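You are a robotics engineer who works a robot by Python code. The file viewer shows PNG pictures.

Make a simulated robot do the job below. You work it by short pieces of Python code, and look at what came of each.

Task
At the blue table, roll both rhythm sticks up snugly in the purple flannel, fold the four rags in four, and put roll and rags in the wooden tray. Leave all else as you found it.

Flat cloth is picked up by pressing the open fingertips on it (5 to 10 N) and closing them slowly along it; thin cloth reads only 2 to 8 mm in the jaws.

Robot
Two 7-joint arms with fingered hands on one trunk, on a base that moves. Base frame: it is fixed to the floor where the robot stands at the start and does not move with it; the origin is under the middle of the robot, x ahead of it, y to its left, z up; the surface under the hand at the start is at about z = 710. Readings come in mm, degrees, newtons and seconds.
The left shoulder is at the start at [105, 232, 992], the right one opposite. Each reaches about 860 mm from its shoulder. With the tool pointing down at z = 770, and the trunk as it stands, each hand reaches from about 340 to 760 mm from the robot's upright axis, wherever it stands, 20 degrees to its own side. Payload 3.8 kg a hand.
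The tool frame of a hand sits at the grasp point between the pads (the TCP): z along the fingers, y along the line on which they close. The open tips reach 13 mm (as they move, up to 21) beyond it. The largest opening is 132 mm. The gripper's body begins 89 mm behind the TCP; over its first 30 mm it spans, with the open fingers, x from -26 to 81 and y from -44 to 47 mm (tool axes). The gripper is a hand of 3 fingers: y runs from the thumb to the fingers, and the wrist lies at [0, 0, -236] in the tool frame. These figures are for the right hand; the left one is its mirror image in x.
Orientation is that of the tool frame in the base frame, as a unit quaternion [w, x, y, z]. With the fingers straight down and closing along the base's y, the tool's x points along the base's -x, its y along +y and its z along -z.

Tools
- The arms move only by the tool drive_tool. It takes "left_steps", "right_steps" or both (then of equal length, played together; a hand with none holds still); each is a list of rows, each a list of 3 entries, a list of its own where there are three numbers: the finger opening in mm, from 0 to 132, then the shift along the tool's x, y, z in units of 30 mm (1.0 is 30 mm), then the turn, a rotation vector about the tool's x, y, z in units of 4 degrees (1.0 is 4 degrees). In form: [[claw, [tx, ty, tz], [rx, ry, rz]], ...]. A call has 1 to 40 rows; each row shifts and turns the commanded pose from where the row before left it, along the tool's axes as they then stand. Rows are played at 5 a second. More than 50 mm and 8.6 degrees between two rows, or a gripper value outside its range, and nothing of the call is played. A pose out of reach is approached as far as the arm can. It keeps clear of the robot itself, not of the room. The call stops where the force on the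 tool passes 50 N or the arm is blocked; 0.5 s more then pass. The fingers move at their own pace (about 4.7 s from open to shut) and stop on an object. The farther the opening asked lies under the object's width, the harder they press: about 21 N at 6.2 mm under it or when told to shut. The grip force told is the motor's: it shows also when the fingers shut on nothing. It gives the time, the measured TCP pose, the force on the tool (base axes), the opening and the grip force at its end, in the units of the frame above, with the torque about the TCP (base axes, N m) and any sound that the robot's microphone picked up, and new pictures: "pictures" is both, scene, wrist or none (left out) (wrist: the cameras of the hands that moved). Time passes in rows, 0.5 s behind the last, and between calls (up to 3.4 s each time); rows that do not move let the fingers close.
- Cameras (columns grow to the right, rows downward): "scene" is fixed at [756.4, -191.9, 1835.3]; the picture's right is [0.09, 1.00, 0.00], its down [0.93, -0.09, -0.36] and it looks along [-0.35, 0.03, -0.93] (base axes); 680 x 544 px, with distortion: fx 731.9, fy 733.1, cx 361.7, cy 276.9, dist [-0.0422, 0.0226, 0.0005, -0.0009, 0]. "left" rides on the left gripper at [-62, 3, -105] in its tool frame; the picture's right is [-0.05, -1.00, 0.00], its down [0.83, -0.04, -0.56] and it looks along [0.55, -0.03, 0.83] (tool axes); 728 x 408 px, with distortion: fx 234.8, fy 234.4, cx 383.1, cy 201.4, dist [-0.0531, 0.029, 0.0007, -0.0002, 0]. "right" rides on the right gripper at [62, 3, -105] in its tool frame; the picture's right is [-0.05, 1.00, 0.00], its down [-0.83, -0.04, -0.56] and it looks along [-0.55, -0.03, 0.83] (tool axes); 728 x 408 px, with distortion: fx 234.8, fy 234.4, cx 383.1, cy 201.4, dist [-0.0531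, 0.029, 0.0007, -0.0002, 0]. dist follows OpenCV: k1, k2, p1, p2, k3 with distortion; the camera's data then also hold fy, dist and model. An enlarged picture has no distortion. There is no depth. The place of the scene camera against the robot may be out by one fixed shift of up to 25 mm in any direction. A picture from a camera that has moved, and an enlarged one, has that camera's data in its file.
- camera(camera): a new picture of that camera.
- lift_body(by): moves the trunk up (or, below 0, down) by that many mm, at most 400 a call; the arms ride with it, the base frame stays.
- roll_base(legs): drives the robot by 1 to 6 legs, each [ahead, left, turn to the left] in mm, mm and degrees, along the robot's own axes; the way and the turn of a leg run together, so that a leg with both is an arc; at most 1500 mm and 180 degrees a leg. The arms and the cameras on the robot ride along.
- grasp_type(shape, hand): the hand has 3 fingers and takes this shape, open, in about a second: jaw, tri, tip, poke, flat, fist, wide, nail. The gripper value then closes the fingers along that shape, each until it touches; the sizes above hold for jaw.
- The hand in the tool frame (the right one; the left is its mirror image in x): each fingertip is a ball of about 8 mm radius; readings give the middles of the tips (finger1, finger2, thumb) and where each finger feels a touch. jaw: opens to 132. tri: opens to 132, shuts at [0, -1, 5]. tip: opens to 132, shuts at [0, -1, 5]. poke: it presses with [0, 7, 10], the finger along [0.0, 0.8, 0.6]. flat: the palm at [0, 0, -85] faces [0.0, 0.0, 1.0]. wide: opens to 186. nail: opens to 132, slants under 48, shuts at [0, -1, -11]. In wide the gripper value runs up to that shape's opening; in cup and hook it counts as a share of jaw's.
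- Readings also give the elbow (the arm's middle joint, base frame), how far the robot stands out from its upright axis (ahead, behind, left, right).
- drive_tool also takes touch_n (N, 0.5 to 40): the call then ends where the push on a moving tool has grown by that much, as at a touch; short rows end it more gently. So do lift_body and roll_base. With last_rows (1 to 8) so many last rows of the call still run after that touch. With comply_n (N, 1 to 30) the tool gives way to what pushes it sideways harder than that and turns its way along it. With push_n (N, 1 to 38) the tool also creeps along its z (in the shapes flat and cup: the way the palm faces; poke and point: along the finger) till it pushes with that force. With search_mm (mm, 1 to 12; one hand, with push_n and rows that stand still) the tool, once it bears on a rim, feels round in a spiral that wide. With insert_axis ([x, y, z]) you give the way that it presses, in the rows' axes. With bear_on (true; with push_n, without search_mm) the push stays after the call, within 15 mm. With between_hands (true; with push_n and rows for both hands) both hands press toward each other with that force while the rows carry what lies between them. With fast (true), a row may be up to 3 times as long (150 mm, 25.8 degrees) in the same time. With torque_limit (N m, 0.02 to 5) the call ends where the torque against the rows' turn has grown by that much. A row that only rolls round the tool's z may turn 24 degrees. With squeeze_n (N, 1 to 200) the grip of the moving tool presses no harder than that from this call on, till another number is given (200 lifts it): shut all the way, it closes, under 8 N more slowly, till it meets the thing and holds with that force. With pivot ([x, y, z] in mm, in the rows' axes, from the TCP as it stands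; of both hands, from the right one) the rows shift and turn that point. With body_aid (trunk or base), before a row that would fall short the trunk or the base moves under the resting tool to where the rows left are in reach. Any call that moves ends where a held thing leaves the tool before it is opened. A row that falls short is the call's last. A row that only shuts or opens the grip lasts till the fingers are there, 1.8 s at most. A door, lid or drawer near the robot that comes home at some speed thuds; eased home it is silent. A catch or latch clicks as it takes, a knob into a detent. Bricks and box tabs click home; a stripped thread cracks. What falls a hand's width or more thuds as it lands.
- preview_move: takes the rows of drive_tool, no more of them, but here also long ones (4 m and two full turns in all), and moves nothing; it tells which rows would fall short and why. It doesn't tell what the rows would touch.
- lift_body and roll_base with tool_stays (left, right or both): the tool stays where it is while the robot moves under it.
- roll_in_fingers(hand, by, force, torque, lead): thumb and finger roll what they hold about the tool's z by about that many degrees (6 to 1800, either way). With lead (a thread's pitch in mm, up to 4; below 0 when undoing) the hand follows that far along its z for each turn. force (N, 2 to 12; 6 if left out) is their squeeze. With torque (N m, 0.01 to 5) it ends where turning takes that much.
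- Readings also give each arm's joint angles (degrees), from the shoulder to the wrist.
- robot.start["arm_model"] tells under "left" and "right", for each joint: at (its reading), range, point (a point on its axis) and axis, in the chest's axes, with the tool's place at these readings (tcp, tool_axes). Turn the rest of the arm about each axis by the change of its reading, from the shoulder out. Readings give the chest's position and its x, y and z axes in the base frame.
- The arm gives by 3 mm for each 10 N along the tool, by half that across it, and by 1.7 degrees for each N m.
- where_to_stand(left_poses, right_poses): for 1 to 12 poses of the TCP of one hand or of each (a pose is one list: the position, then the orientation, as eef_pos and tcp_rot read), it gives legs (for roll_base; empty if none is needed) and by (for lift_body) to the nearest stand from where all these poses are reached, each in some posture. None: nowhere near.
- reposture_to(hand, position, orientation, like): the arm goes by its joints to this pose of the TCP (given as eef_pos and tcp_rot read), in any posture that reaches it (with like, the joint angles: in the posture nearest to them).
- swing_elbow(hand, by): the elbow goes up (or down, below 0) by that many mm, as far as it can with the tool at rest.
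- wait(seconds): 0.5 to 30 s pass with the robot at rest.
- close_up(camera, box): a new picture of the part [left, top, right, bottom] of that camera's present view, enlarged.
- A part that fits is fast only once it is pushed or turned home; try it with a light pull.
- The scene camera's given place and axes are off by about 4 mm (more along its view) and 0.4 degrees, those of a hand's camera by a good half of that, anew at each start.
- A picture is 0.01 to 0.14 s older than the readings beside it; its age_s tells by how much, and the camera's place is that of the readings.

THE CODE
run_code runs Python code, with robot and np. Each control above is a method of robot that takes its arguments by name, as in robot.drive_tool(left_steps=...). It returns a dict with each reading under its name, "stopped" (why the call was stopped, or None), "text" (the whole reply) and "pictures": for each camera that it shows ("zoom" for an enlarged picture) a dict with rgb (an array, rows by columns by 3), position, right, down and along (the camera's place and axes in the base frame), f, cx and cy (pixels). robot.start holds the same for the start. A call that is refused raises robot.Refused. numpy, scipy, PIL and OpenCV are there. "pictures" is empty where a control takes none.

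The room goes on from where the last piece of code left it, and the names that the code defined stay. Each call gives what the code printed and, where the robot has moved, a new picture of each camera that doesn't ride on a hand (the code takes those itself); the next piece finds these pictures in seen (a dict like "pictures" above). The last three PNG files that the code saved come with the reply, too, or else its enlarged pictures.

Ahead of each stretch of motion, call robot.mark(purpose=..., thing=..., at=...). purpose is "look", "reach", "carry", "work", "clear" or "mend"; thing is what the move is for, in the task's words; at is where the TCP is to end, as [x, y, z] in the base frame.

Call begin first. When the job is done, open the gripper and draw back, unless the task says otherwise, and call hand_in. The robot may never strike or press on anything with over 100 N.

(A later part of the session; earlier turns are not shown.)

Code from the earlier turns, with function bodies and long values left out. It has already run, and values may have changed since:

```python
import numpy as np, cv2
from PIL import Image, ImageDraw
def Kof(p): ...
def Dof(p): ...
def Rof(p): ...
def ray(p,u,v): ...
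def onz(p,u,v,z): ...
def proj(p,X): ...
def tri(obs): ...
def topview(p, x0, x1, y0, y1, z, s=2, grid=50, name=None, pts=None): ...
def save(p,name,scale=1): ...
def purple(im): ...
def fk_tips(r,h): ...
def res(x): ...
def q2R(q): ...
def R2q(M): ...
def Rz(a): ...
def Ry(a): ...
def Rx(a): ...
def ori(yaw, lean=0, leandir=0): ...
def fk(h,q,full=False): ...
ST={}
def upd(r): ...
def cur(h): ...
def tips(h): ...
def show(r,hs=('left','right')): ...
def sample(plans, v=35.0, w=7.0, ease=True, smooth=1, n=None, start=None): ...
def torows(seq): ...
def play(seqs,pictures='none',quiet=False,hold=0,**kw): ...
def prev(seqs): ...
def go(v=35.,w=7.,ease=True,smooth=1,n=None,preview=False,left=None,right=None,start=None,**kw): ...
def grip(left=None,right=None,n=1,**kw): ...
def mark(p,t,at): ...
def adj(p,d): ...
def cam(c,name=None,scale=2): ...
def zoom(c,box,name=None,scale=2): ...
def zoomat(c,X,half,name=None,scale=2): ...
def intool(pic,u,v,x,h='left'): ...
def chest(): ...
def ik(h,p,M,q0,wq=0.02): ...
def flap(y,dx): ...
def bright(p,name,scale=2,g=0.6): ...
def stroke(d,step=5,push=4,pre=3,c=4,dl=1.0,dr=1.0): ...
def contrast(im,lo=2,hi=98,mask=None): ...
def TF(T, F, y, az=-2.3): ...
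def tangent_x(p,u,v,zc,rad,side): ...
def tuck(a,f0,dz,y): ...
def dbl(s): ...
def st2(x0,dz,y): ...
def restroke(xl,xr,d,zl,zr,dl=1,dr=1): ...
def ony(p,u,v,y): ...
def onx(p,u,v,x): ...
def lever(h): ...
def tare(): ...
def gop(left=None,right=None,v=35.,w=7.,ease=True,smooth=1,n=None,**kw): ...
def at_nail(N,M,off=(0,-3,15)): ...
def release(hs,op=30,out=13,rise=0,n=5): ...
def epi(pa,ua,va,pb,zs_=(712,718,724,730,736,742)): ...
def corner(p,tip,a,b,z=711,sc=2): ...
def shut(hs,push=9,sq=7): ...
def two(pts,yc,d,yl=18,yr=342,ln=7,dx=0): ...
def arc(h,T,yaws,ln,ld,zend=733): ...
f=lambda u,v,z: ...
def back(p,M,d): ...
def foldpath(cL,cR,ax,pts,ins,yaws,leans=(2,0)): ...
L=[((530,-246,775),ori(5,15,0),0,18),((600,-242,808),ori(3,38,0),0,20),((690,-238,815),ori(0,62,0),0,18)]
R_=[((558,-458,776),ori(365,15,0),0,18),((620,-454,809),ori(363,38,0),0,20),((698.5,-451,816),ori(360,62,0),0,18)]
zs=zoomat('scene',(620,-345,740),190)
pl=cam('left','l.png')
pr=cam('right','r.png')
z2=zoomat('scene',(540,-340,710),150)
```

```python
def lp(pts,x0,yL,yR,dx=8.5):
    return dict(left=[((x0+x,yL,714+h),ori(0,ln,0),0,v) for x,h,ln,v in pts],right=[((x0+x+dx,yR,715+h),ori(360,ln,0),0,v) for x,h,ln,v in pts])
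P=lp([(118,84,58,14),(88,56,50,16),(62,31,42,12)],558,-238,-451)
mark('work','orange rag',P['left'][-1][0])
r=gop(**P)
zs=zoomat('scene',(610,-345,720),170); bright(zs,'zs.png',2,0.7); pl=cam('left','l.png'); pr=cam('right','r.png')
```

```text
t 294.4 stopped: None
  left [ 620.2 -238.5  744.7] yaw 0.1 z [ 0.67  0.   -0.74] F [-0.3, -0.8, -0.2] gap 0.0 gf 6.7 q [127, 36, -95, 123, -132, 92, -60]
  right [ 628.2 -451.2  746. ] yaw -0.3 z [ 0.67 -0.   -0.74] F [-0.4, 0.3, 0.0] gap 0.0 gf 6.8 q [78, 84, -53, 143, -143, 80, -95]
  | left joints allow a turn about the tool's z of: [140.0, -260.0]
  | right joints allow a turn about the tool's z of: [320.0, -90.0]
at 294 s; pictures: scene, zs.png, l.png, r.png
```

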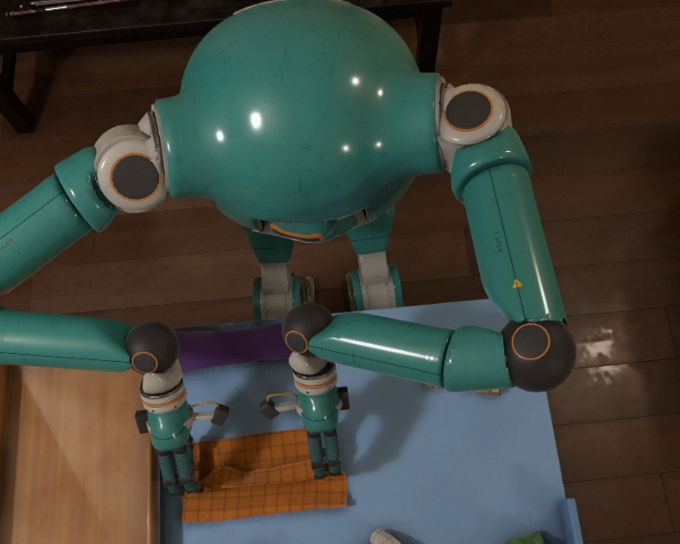

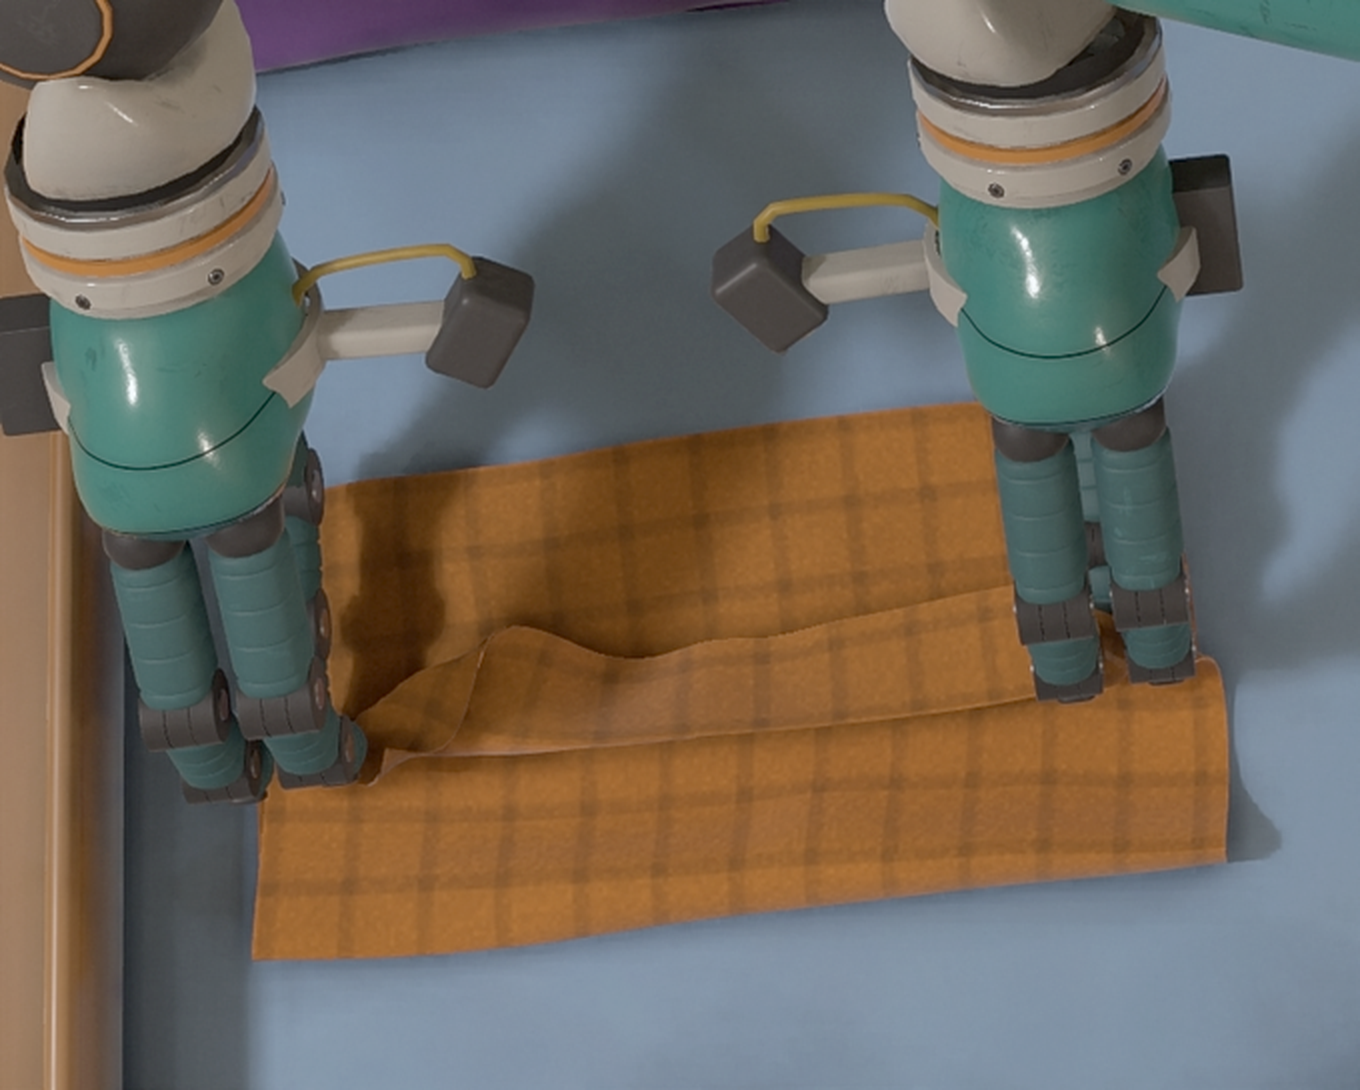

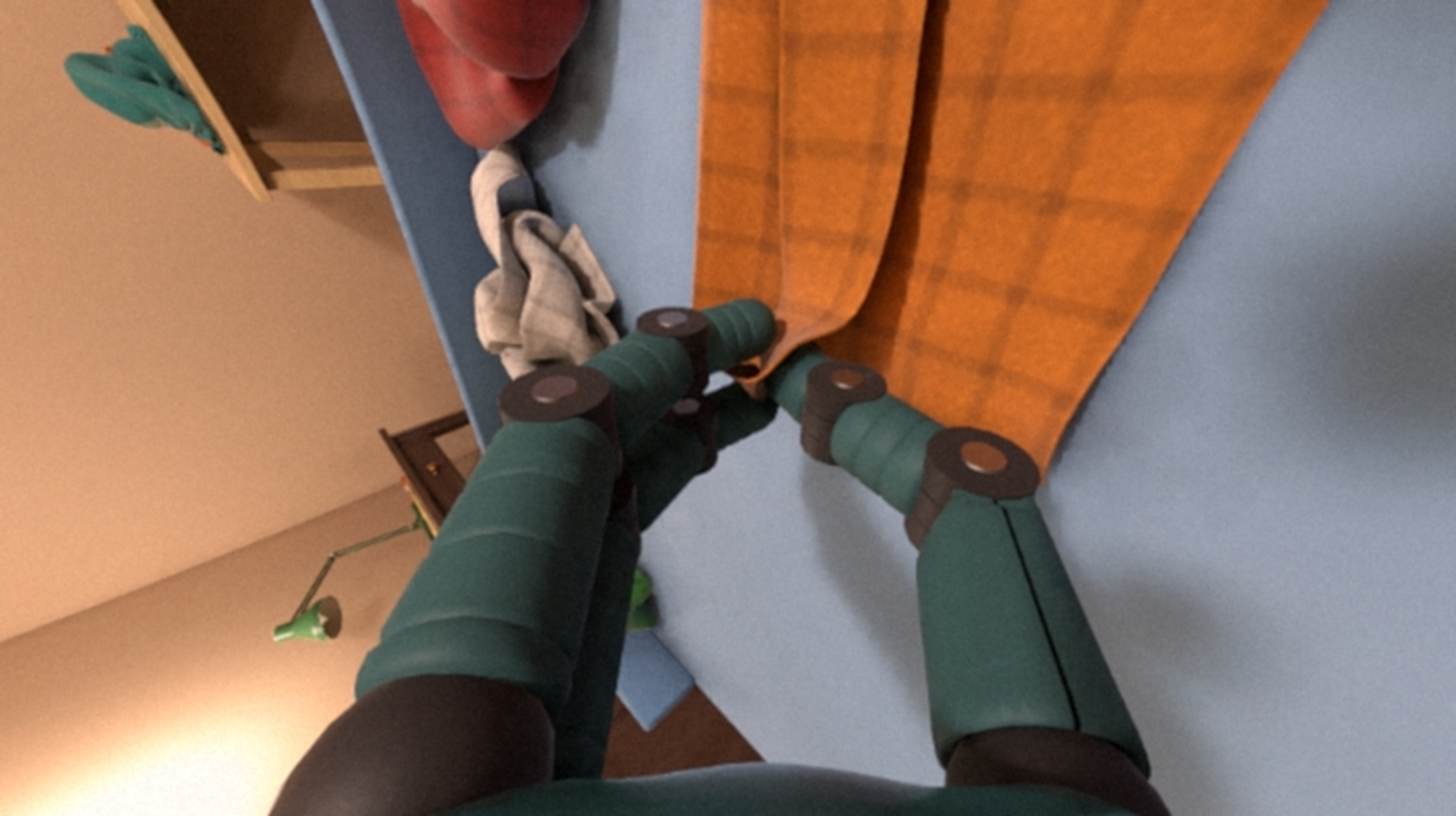

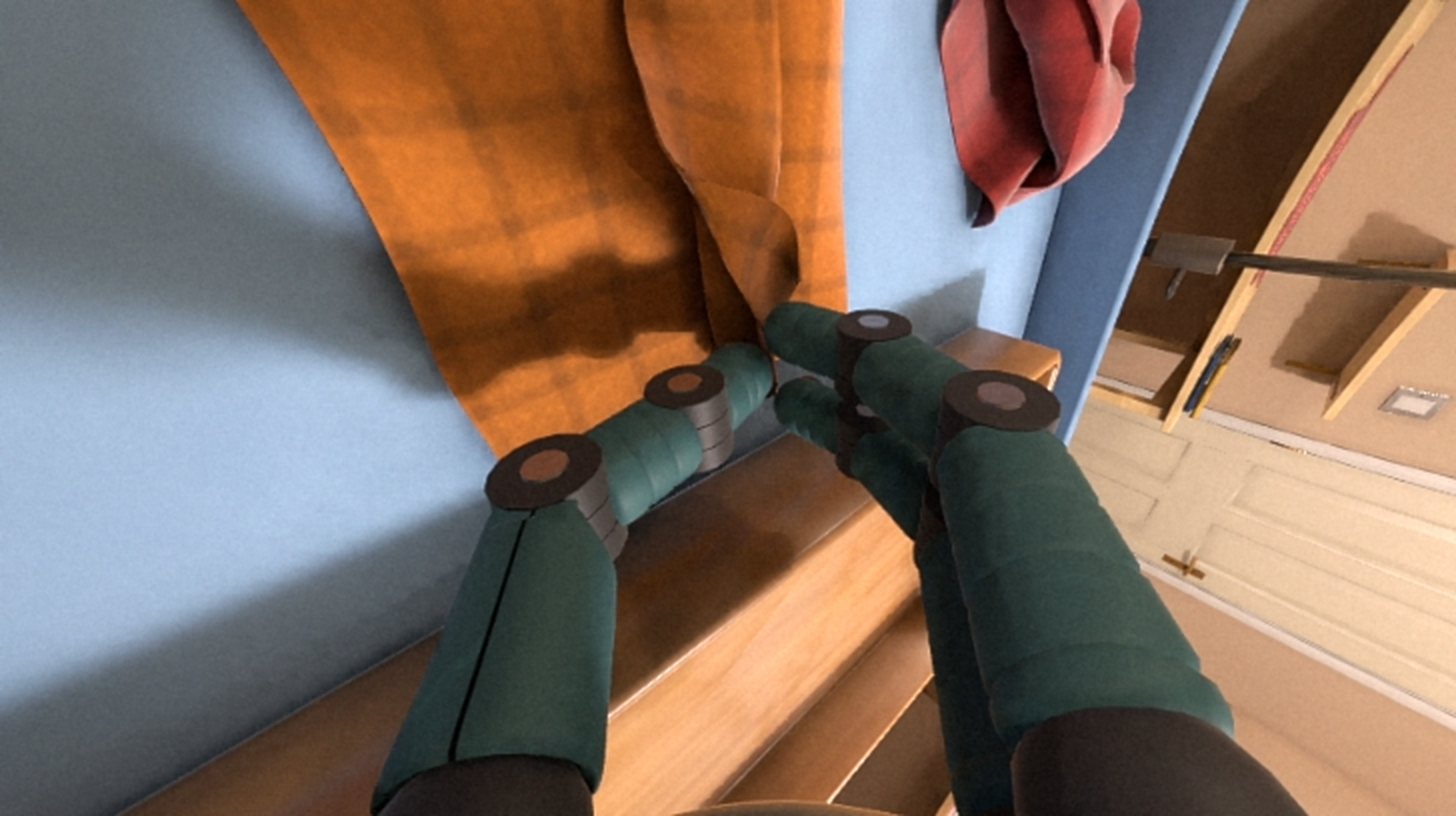

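```python
for nm,px,z in (('farL',(1226,861),717),('farM',(740,917),717),('farR',(255,958),717),('nearM',(700,433),710),('nearL',(980,403),710),('nearR',(330,487),710),('crestM',(720,733),740),('freeM',(720,640),730),('line',(745,858),719),('line2',(745,780),716)):
    q=onz(zs,px[0]/2,px[1]/2,z); print(nm,q.round(1))
z2=zoomat('scene',(635,-340,720),75); 
im=z2['rgb'].astype(float).mean(2); im=np.clip((im/cv2.GaussianBlur(im,(0,0),25)-0.7)/0.6,0,1); Image.fromarray((im*255).astype(np.uint8)).resize((1360,1088),Image.LANCZOS).save('zs.png')
z3=zoomat('scene',(645,-225,720),50); bright(z3,'z3.png',2,0.7)
```

```text
farL [ 676.7 -214.3  717. ]
farM [ 677.4 -335.4  717. ]
farR [ 674.6 -455.3  717. ]
nearM [ 556.5 -340.   710. ]
nearL [ 556.4 -267.1  710. ]
nearR [ 560.3 -435.8  710. ]
crestM [ 635.2 -335.   740. ]
freeM [ 611.7 -335.1  730. ]
line [ 663.7 -333.1  719. ]
line2 [ 644.8 -332.5  716. ]
at 294 s; pictures: zs.png, z3.png
```

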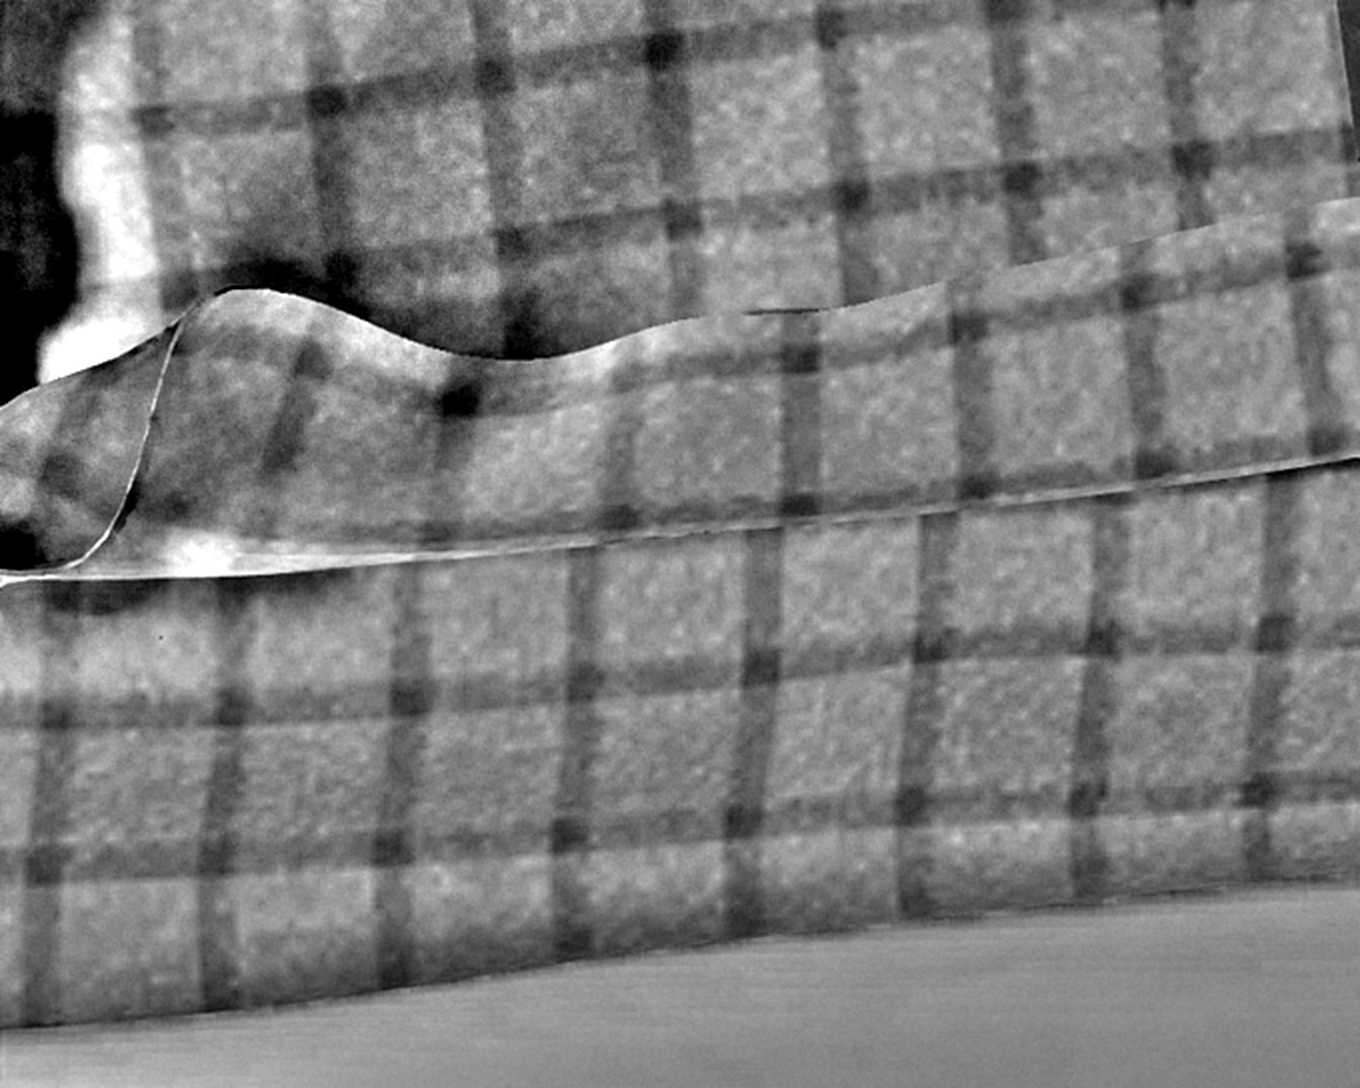

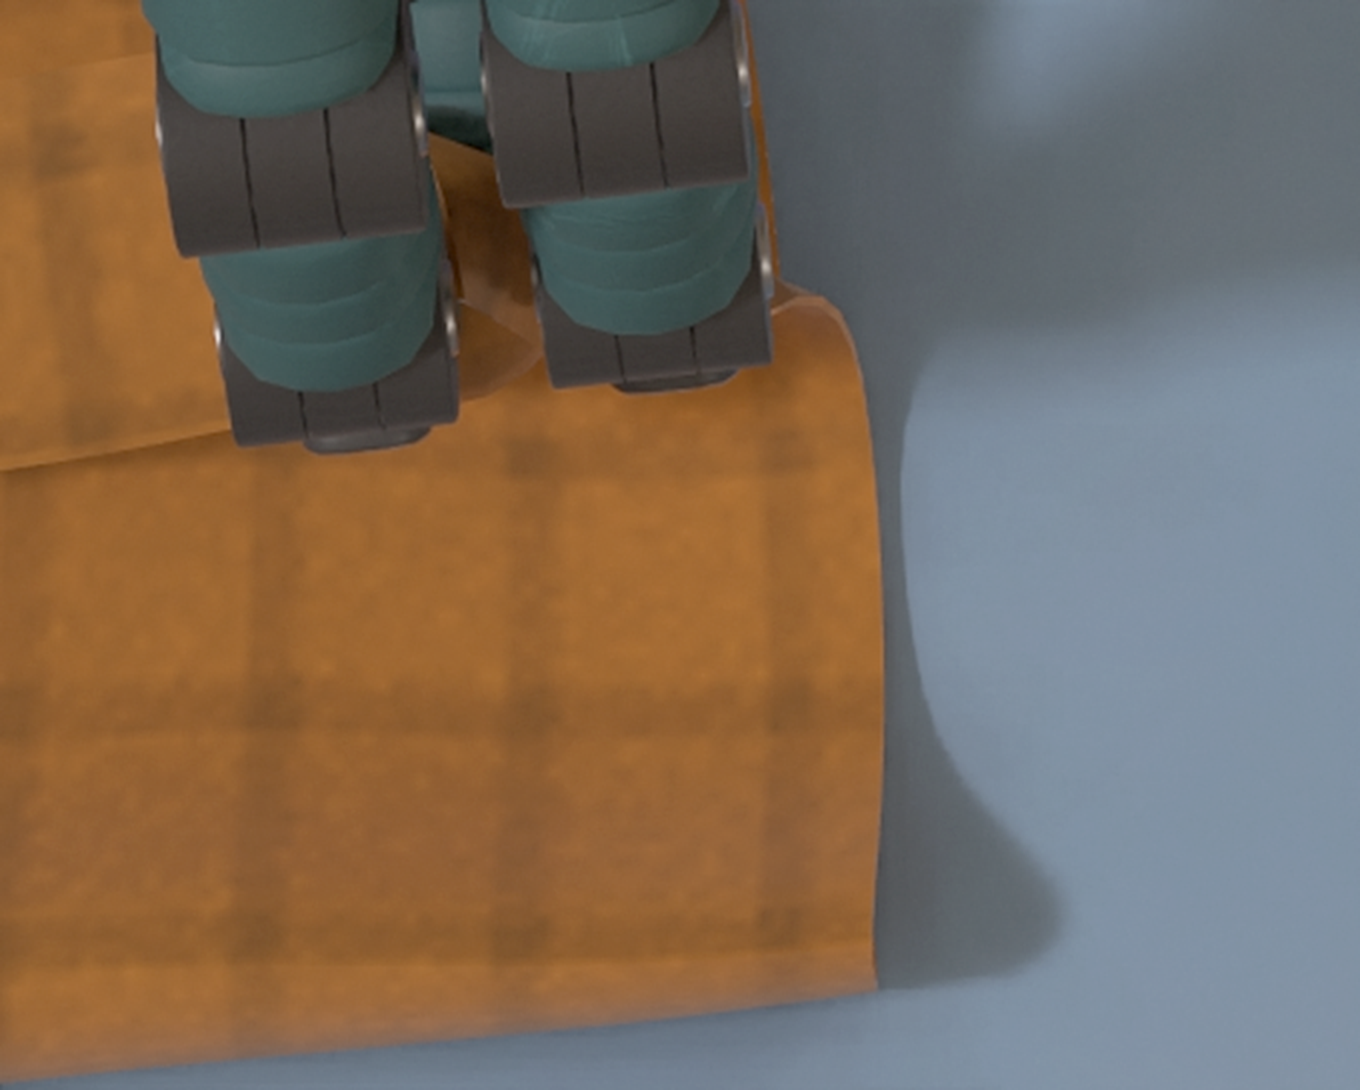

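```python
P=lp([(44,27,39,10),(28,20,35,8)],558,-239,-450.5)
mark('work','orange rag',P['left'][-1][0])
r=gop(**P)
zs=zoomat('scene',(610,-345,720),170); bright(zs,'zs.png',2,0.7); pl=cam('left','l.png'); pr=cam('right','r.png')
```

```text
t 295.9 stopped: stopped in row 5 (right hand): the arm was blocked (forearm on something outside); the commanded pose is now the measured one
  left [ 597.8 -239.3  739.1] yaw 0.1 z [ 0.62  0.   -0.79] F [-0.6, -1.1, -0.2] gap 0.0 gf 6.9 q [126, 36, -93, 124, -128, 92, -59]
  right [ 607.4 -451.   740.8] yaw 0.5 z [ 0.61  0.01 -0.79] F [-0.2, 0.2, 0.3] gap 0.0 gf 6.8 q [53, 63, -19, 144, -143, 99, -116]
  | left joints allow a turn about the tool's z of: [140.0, -250.0]
  | right joints allow a turn about the tool's z of: [320.0, -60.0]
  | the right forearm leant on something, up to 27 N
  | stops so far: 1
  | stopped in row 5 (right hand): the arm was blocked (forearm on something outside); the commanded pose is now the measured one
  err left [11.8 -0.3  5.1] 3.0
  err right [12.9 -0.5  5.8] 2.7
at 296 s; pictures: scene, zs.png, l.png, r.png
```

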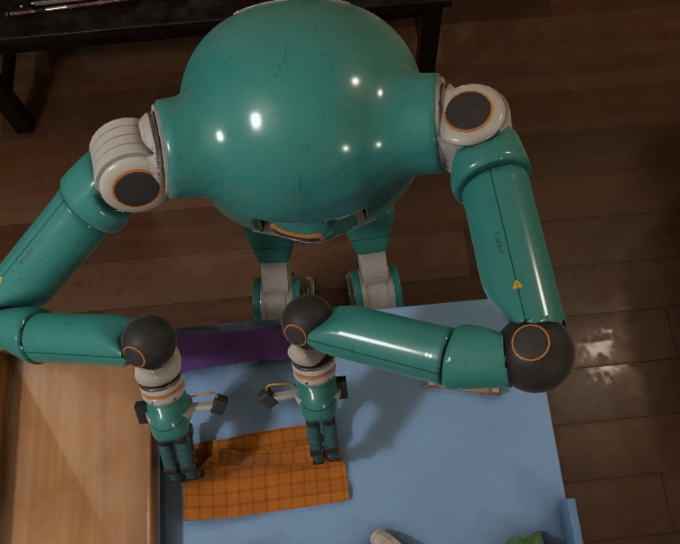

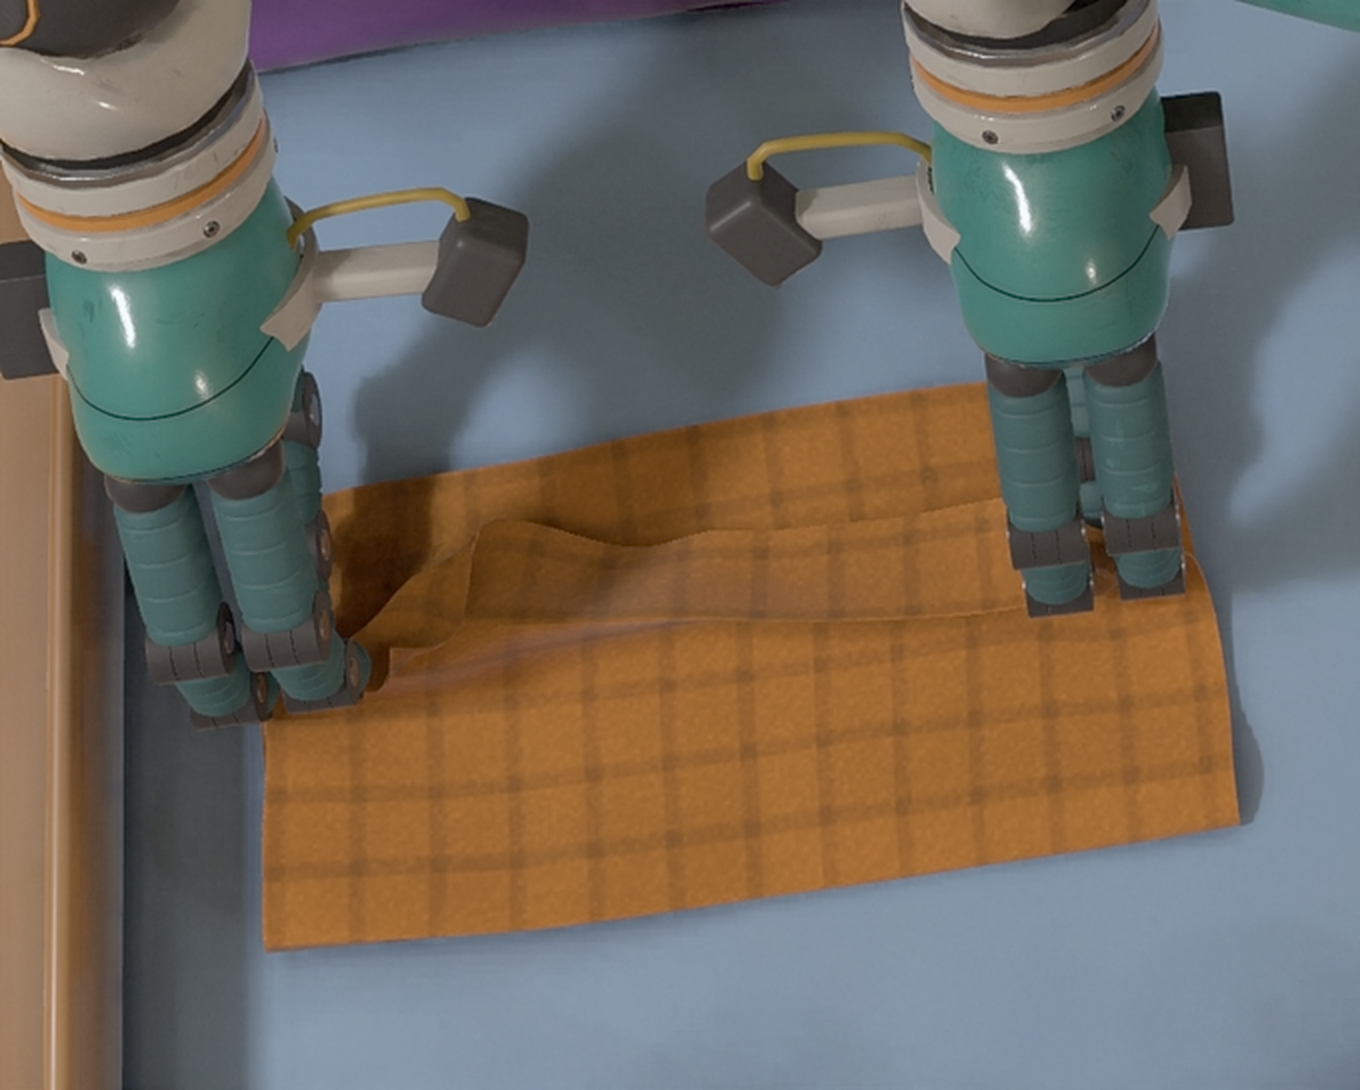

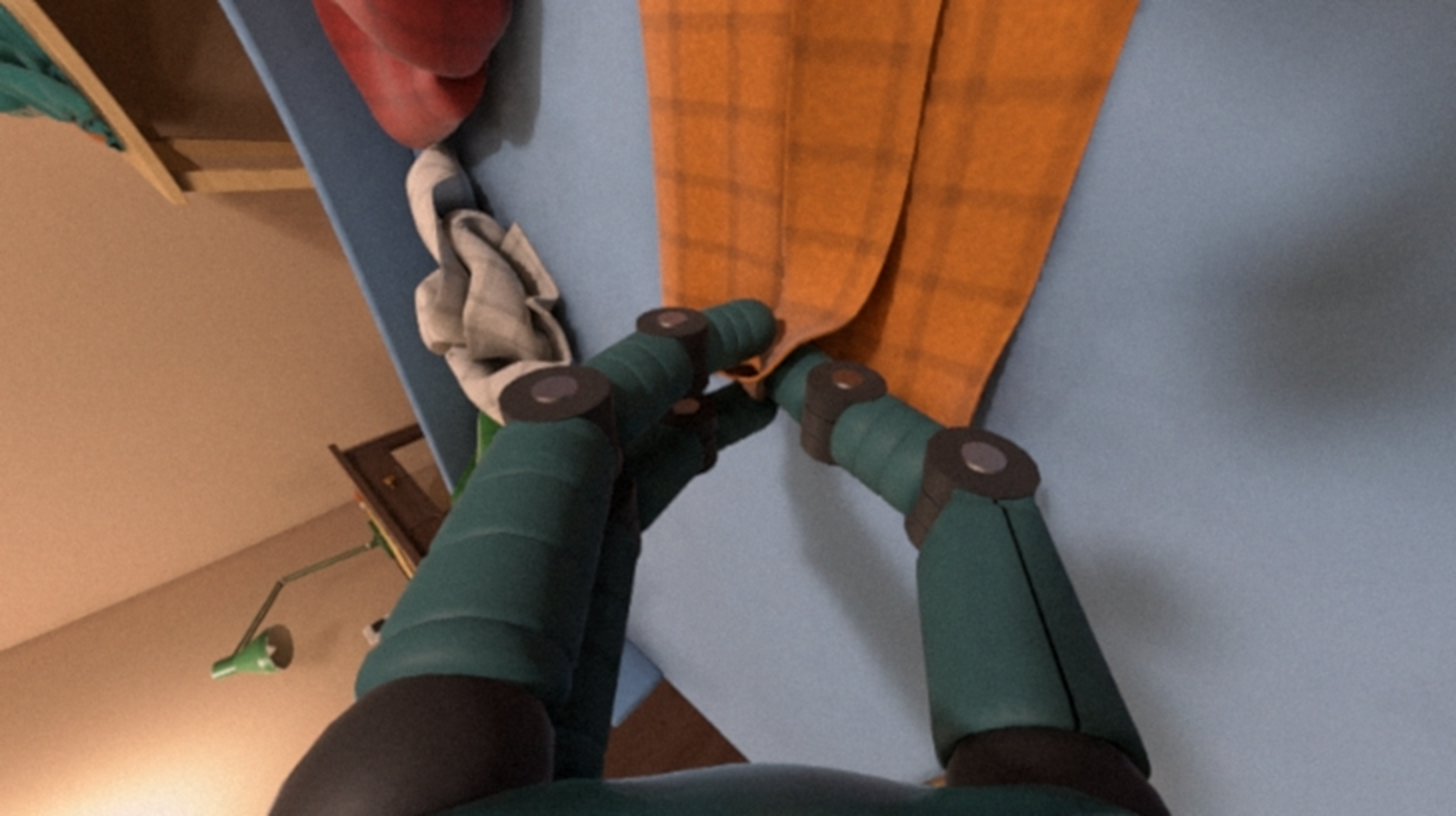

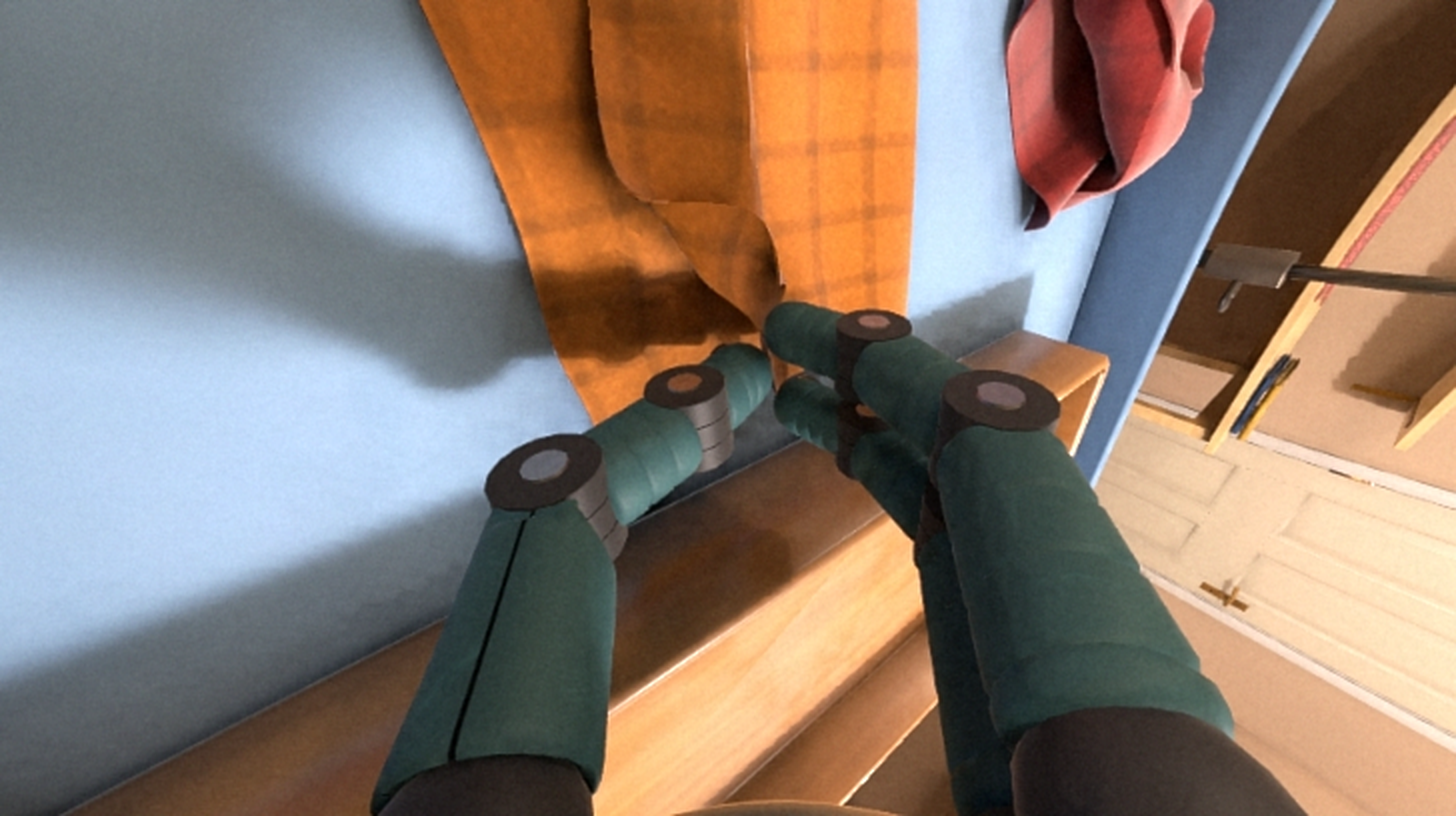

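```python
print(ST['right_elbow'],ST['left_elbow'],ST['right_joint angles'])
print([ (j['range']) for j in robot.start['arm_model']['right']['joints']] if 'joints' in robot.start['arm_model']['right'] else robot.start['arm_model']['right'])
p0=robot.start['pictures']['scene']['rgb']; p1=robot.camera(camera='scene')['pictures']['scene']['rgb']
Image.fromarray(np.hstack([p0[300:544,0:220],p1[300:544,0:220]])).resize((1320,732),Image.LANCZOS).save('cmp.png')
```

```text
[360.9, -712.1, 820.0] [550.0, 28.9, 1013.0] [53.4, 63.0, -18.9, 143.7, -142.6, 98.6, -116.4]
{'at': [-51.56, 106.05, 115.62, 118.13, 117.32, -107.5, -44.79], 'range': [[-66.0, 170.0], [-23.0, 147.0], [-147.0, 147.0], [2.0, 144.0], [-164.0, 164.0], [-115.0, 115.0], [-172.0, 172.0]], 'point': [[20.0, -173.9, 0.0], [4.0, -240.6, 7.4], [2.5, -333.4, 34.8], [12.0, -542.4, 124.4], [55.1, -500.0, 203.7], [134.6, -364.2, 330.9], [165.4, -364.1, 285.3]], 'axis': [[0.0, -0.9553, 0.2955], [-0.6216, 0.2315, 0.7483], [-0.0155, -0.9588, 0.2837], [-0.8992, 0.1375, 0.4154], [0.393, 0.6713, 0.6284], [0.5837, -0.7102, 0.3937], [0.5596, 0.0004, -0.8288]], 'slides': [False, False, False, False, False, False, False], 'tcp': [266.8, -364.1, 135.0], 'tool_axes': [[-0.8288, 0.008, -0.5595], [0.0064, 1.0, 0.0048], [0.5596, 0.0004, -0.8288]]}
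at 296 s; pictures: cmp.png
```

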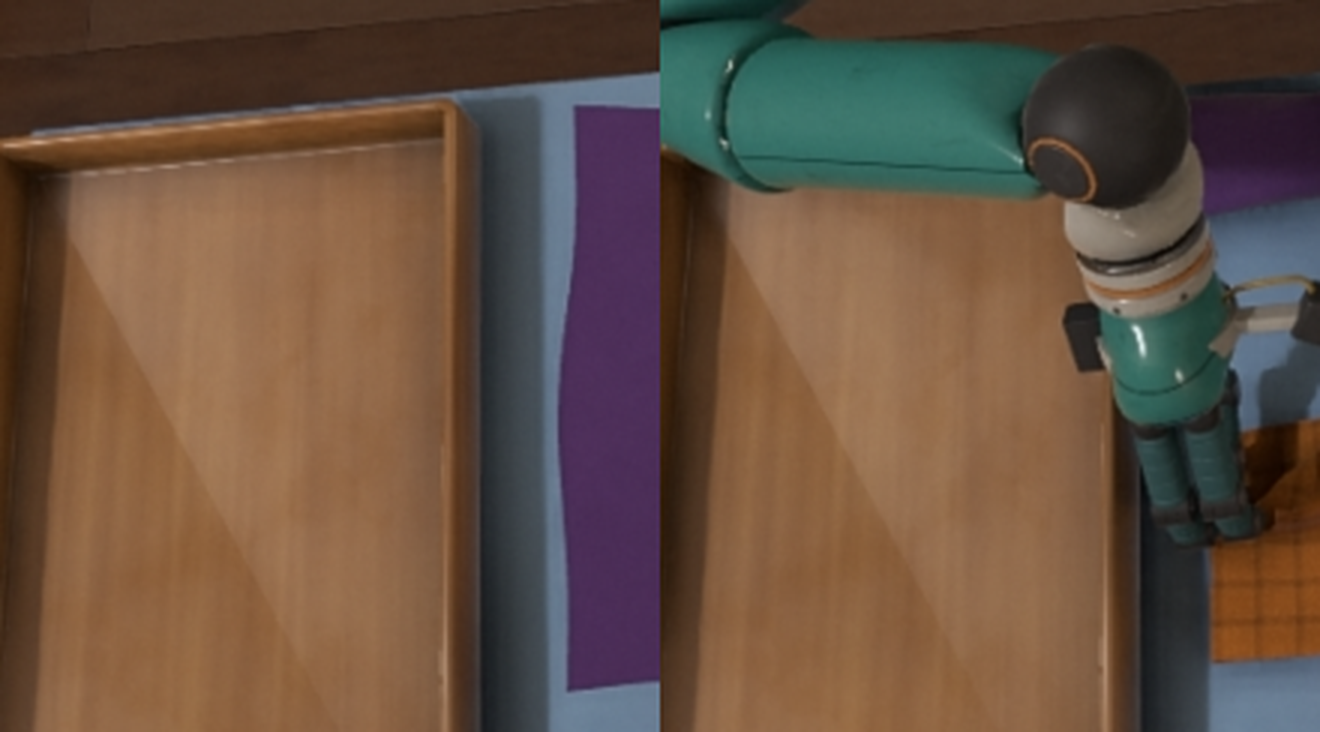

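```python
mark('mend','orange rag',cur('right')[0])
r=upd(robot.swing_elbow(hand='right',by=150)); show(r); print(ST['right_elbow'])
```

```text
t 296.5 stopped: None
  left [ 597.7 -239.4  739. ] yaw 0.1 z [ 0.62  0.   -0.79] F [-0.5, -1.1, -0.4] gap 0.0 gf 6.4 q [126, 36, -93, 125, -128, 92, -59]
  right [ 607.9 -450.3  741.9] yaw 0.5 z [ 0.61  0.01 -0.79] F [-0.2, -0.2, 0.1] gap 0.0 gf 6.3 q [56, 68, -23, 144, -141, 95, -112]
  | right hand out of reach, approached as far as the arm can: row 1
  | stops so far: 1
[365.9, -722.3, 845.1]
at 297 s; pictures: scene
```

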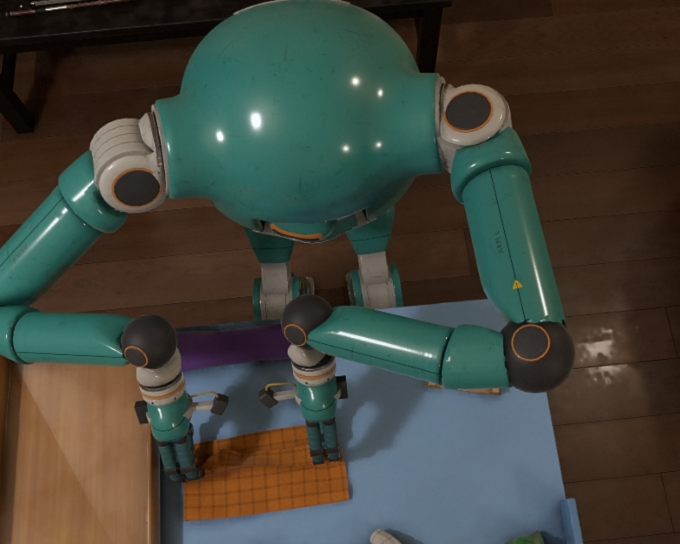

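```python
def shoulder(h):
    return np.array(ST['chest position'])+np.array(ST['chest axes']).T@np.array([4,240.6*(1 if h=='left' else -1),7.4])
_gop=gop
def gop(left=None,right=None,v=35.,w=7.,ease=True,smooth=1,n=None,dmin=310,**kw):
    plans={h:p for h,p in (('left',left),('right',right)) if p is not None}
    s=sample(plans,v,w,ease,smooth,n)
    for h,q in s.items():
        d=np.array([np.linalg.norm(p-236*M[:,2]-shoulder(h)) for p,M,_ in q])
        if d[1:].min()<min(dmin,d[0]-0.5): print('NOT PLAYED: wrist near shoulder',h,d.round()); raise SystemExit
    return _gop(left,right,v,w,ease,smooth,n,**kw)
for h in('left','right'): p,M=cur(h); print(h,shoulder(h).round(),np.linalg.norm(p-236*M[:,2]-shoulder(h)))
pL,_=cur('left'); pR,_=cur('right')
mark('clear','orange rag',pL+np.array([-8,0,0]))
r=gop(left=[(pL+np.array([-8,0,0]),ori(0,27,0),22,4)],right=[(pR+np.array([-8,0,-1]),ori(360,27,0),22,4)],n=5,ease=False)
print(ST['right_elbow'])
zs=zoomat('scene',(610,-345,720),170); bright(zs,'zs.png',2,0.7); pl=cam('left','l.png'); pr=cam('right','r.png')
```

```text
left [188.  18. 986.] 374.1740567100675
right [ 189. -463.  986.] 280.40293002497515
t 297.9 stopped: None
  left [ 589.  -239.2  739. ] yaw 0.2 z [ 0.45 -0.   -0.89] F [-0.4, -0.9, -0.3] gap 23.2 gf 0.0 q [126, 39, -88, 121, -116, 87, -67]
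  right [ 600.1 -450.8  740.4] yaw -0.1 z [ 0.45 -0.   -0.89] F [-0.5, 0.2, 0.2] gap 23.2 gf 0.1 q [62, 67, -22, 139, -127, 101, -113]
  | left joints allow a turn about the tool's z of: [110.0, -260.0]
  | right joints allow a turn about the tool's z of: [290.0, -70.0]
  | stops so far: 1
[387.9, -712.1, 853.1]
at 298 s; pictures: scene, zs.png, l.png, r.png
```

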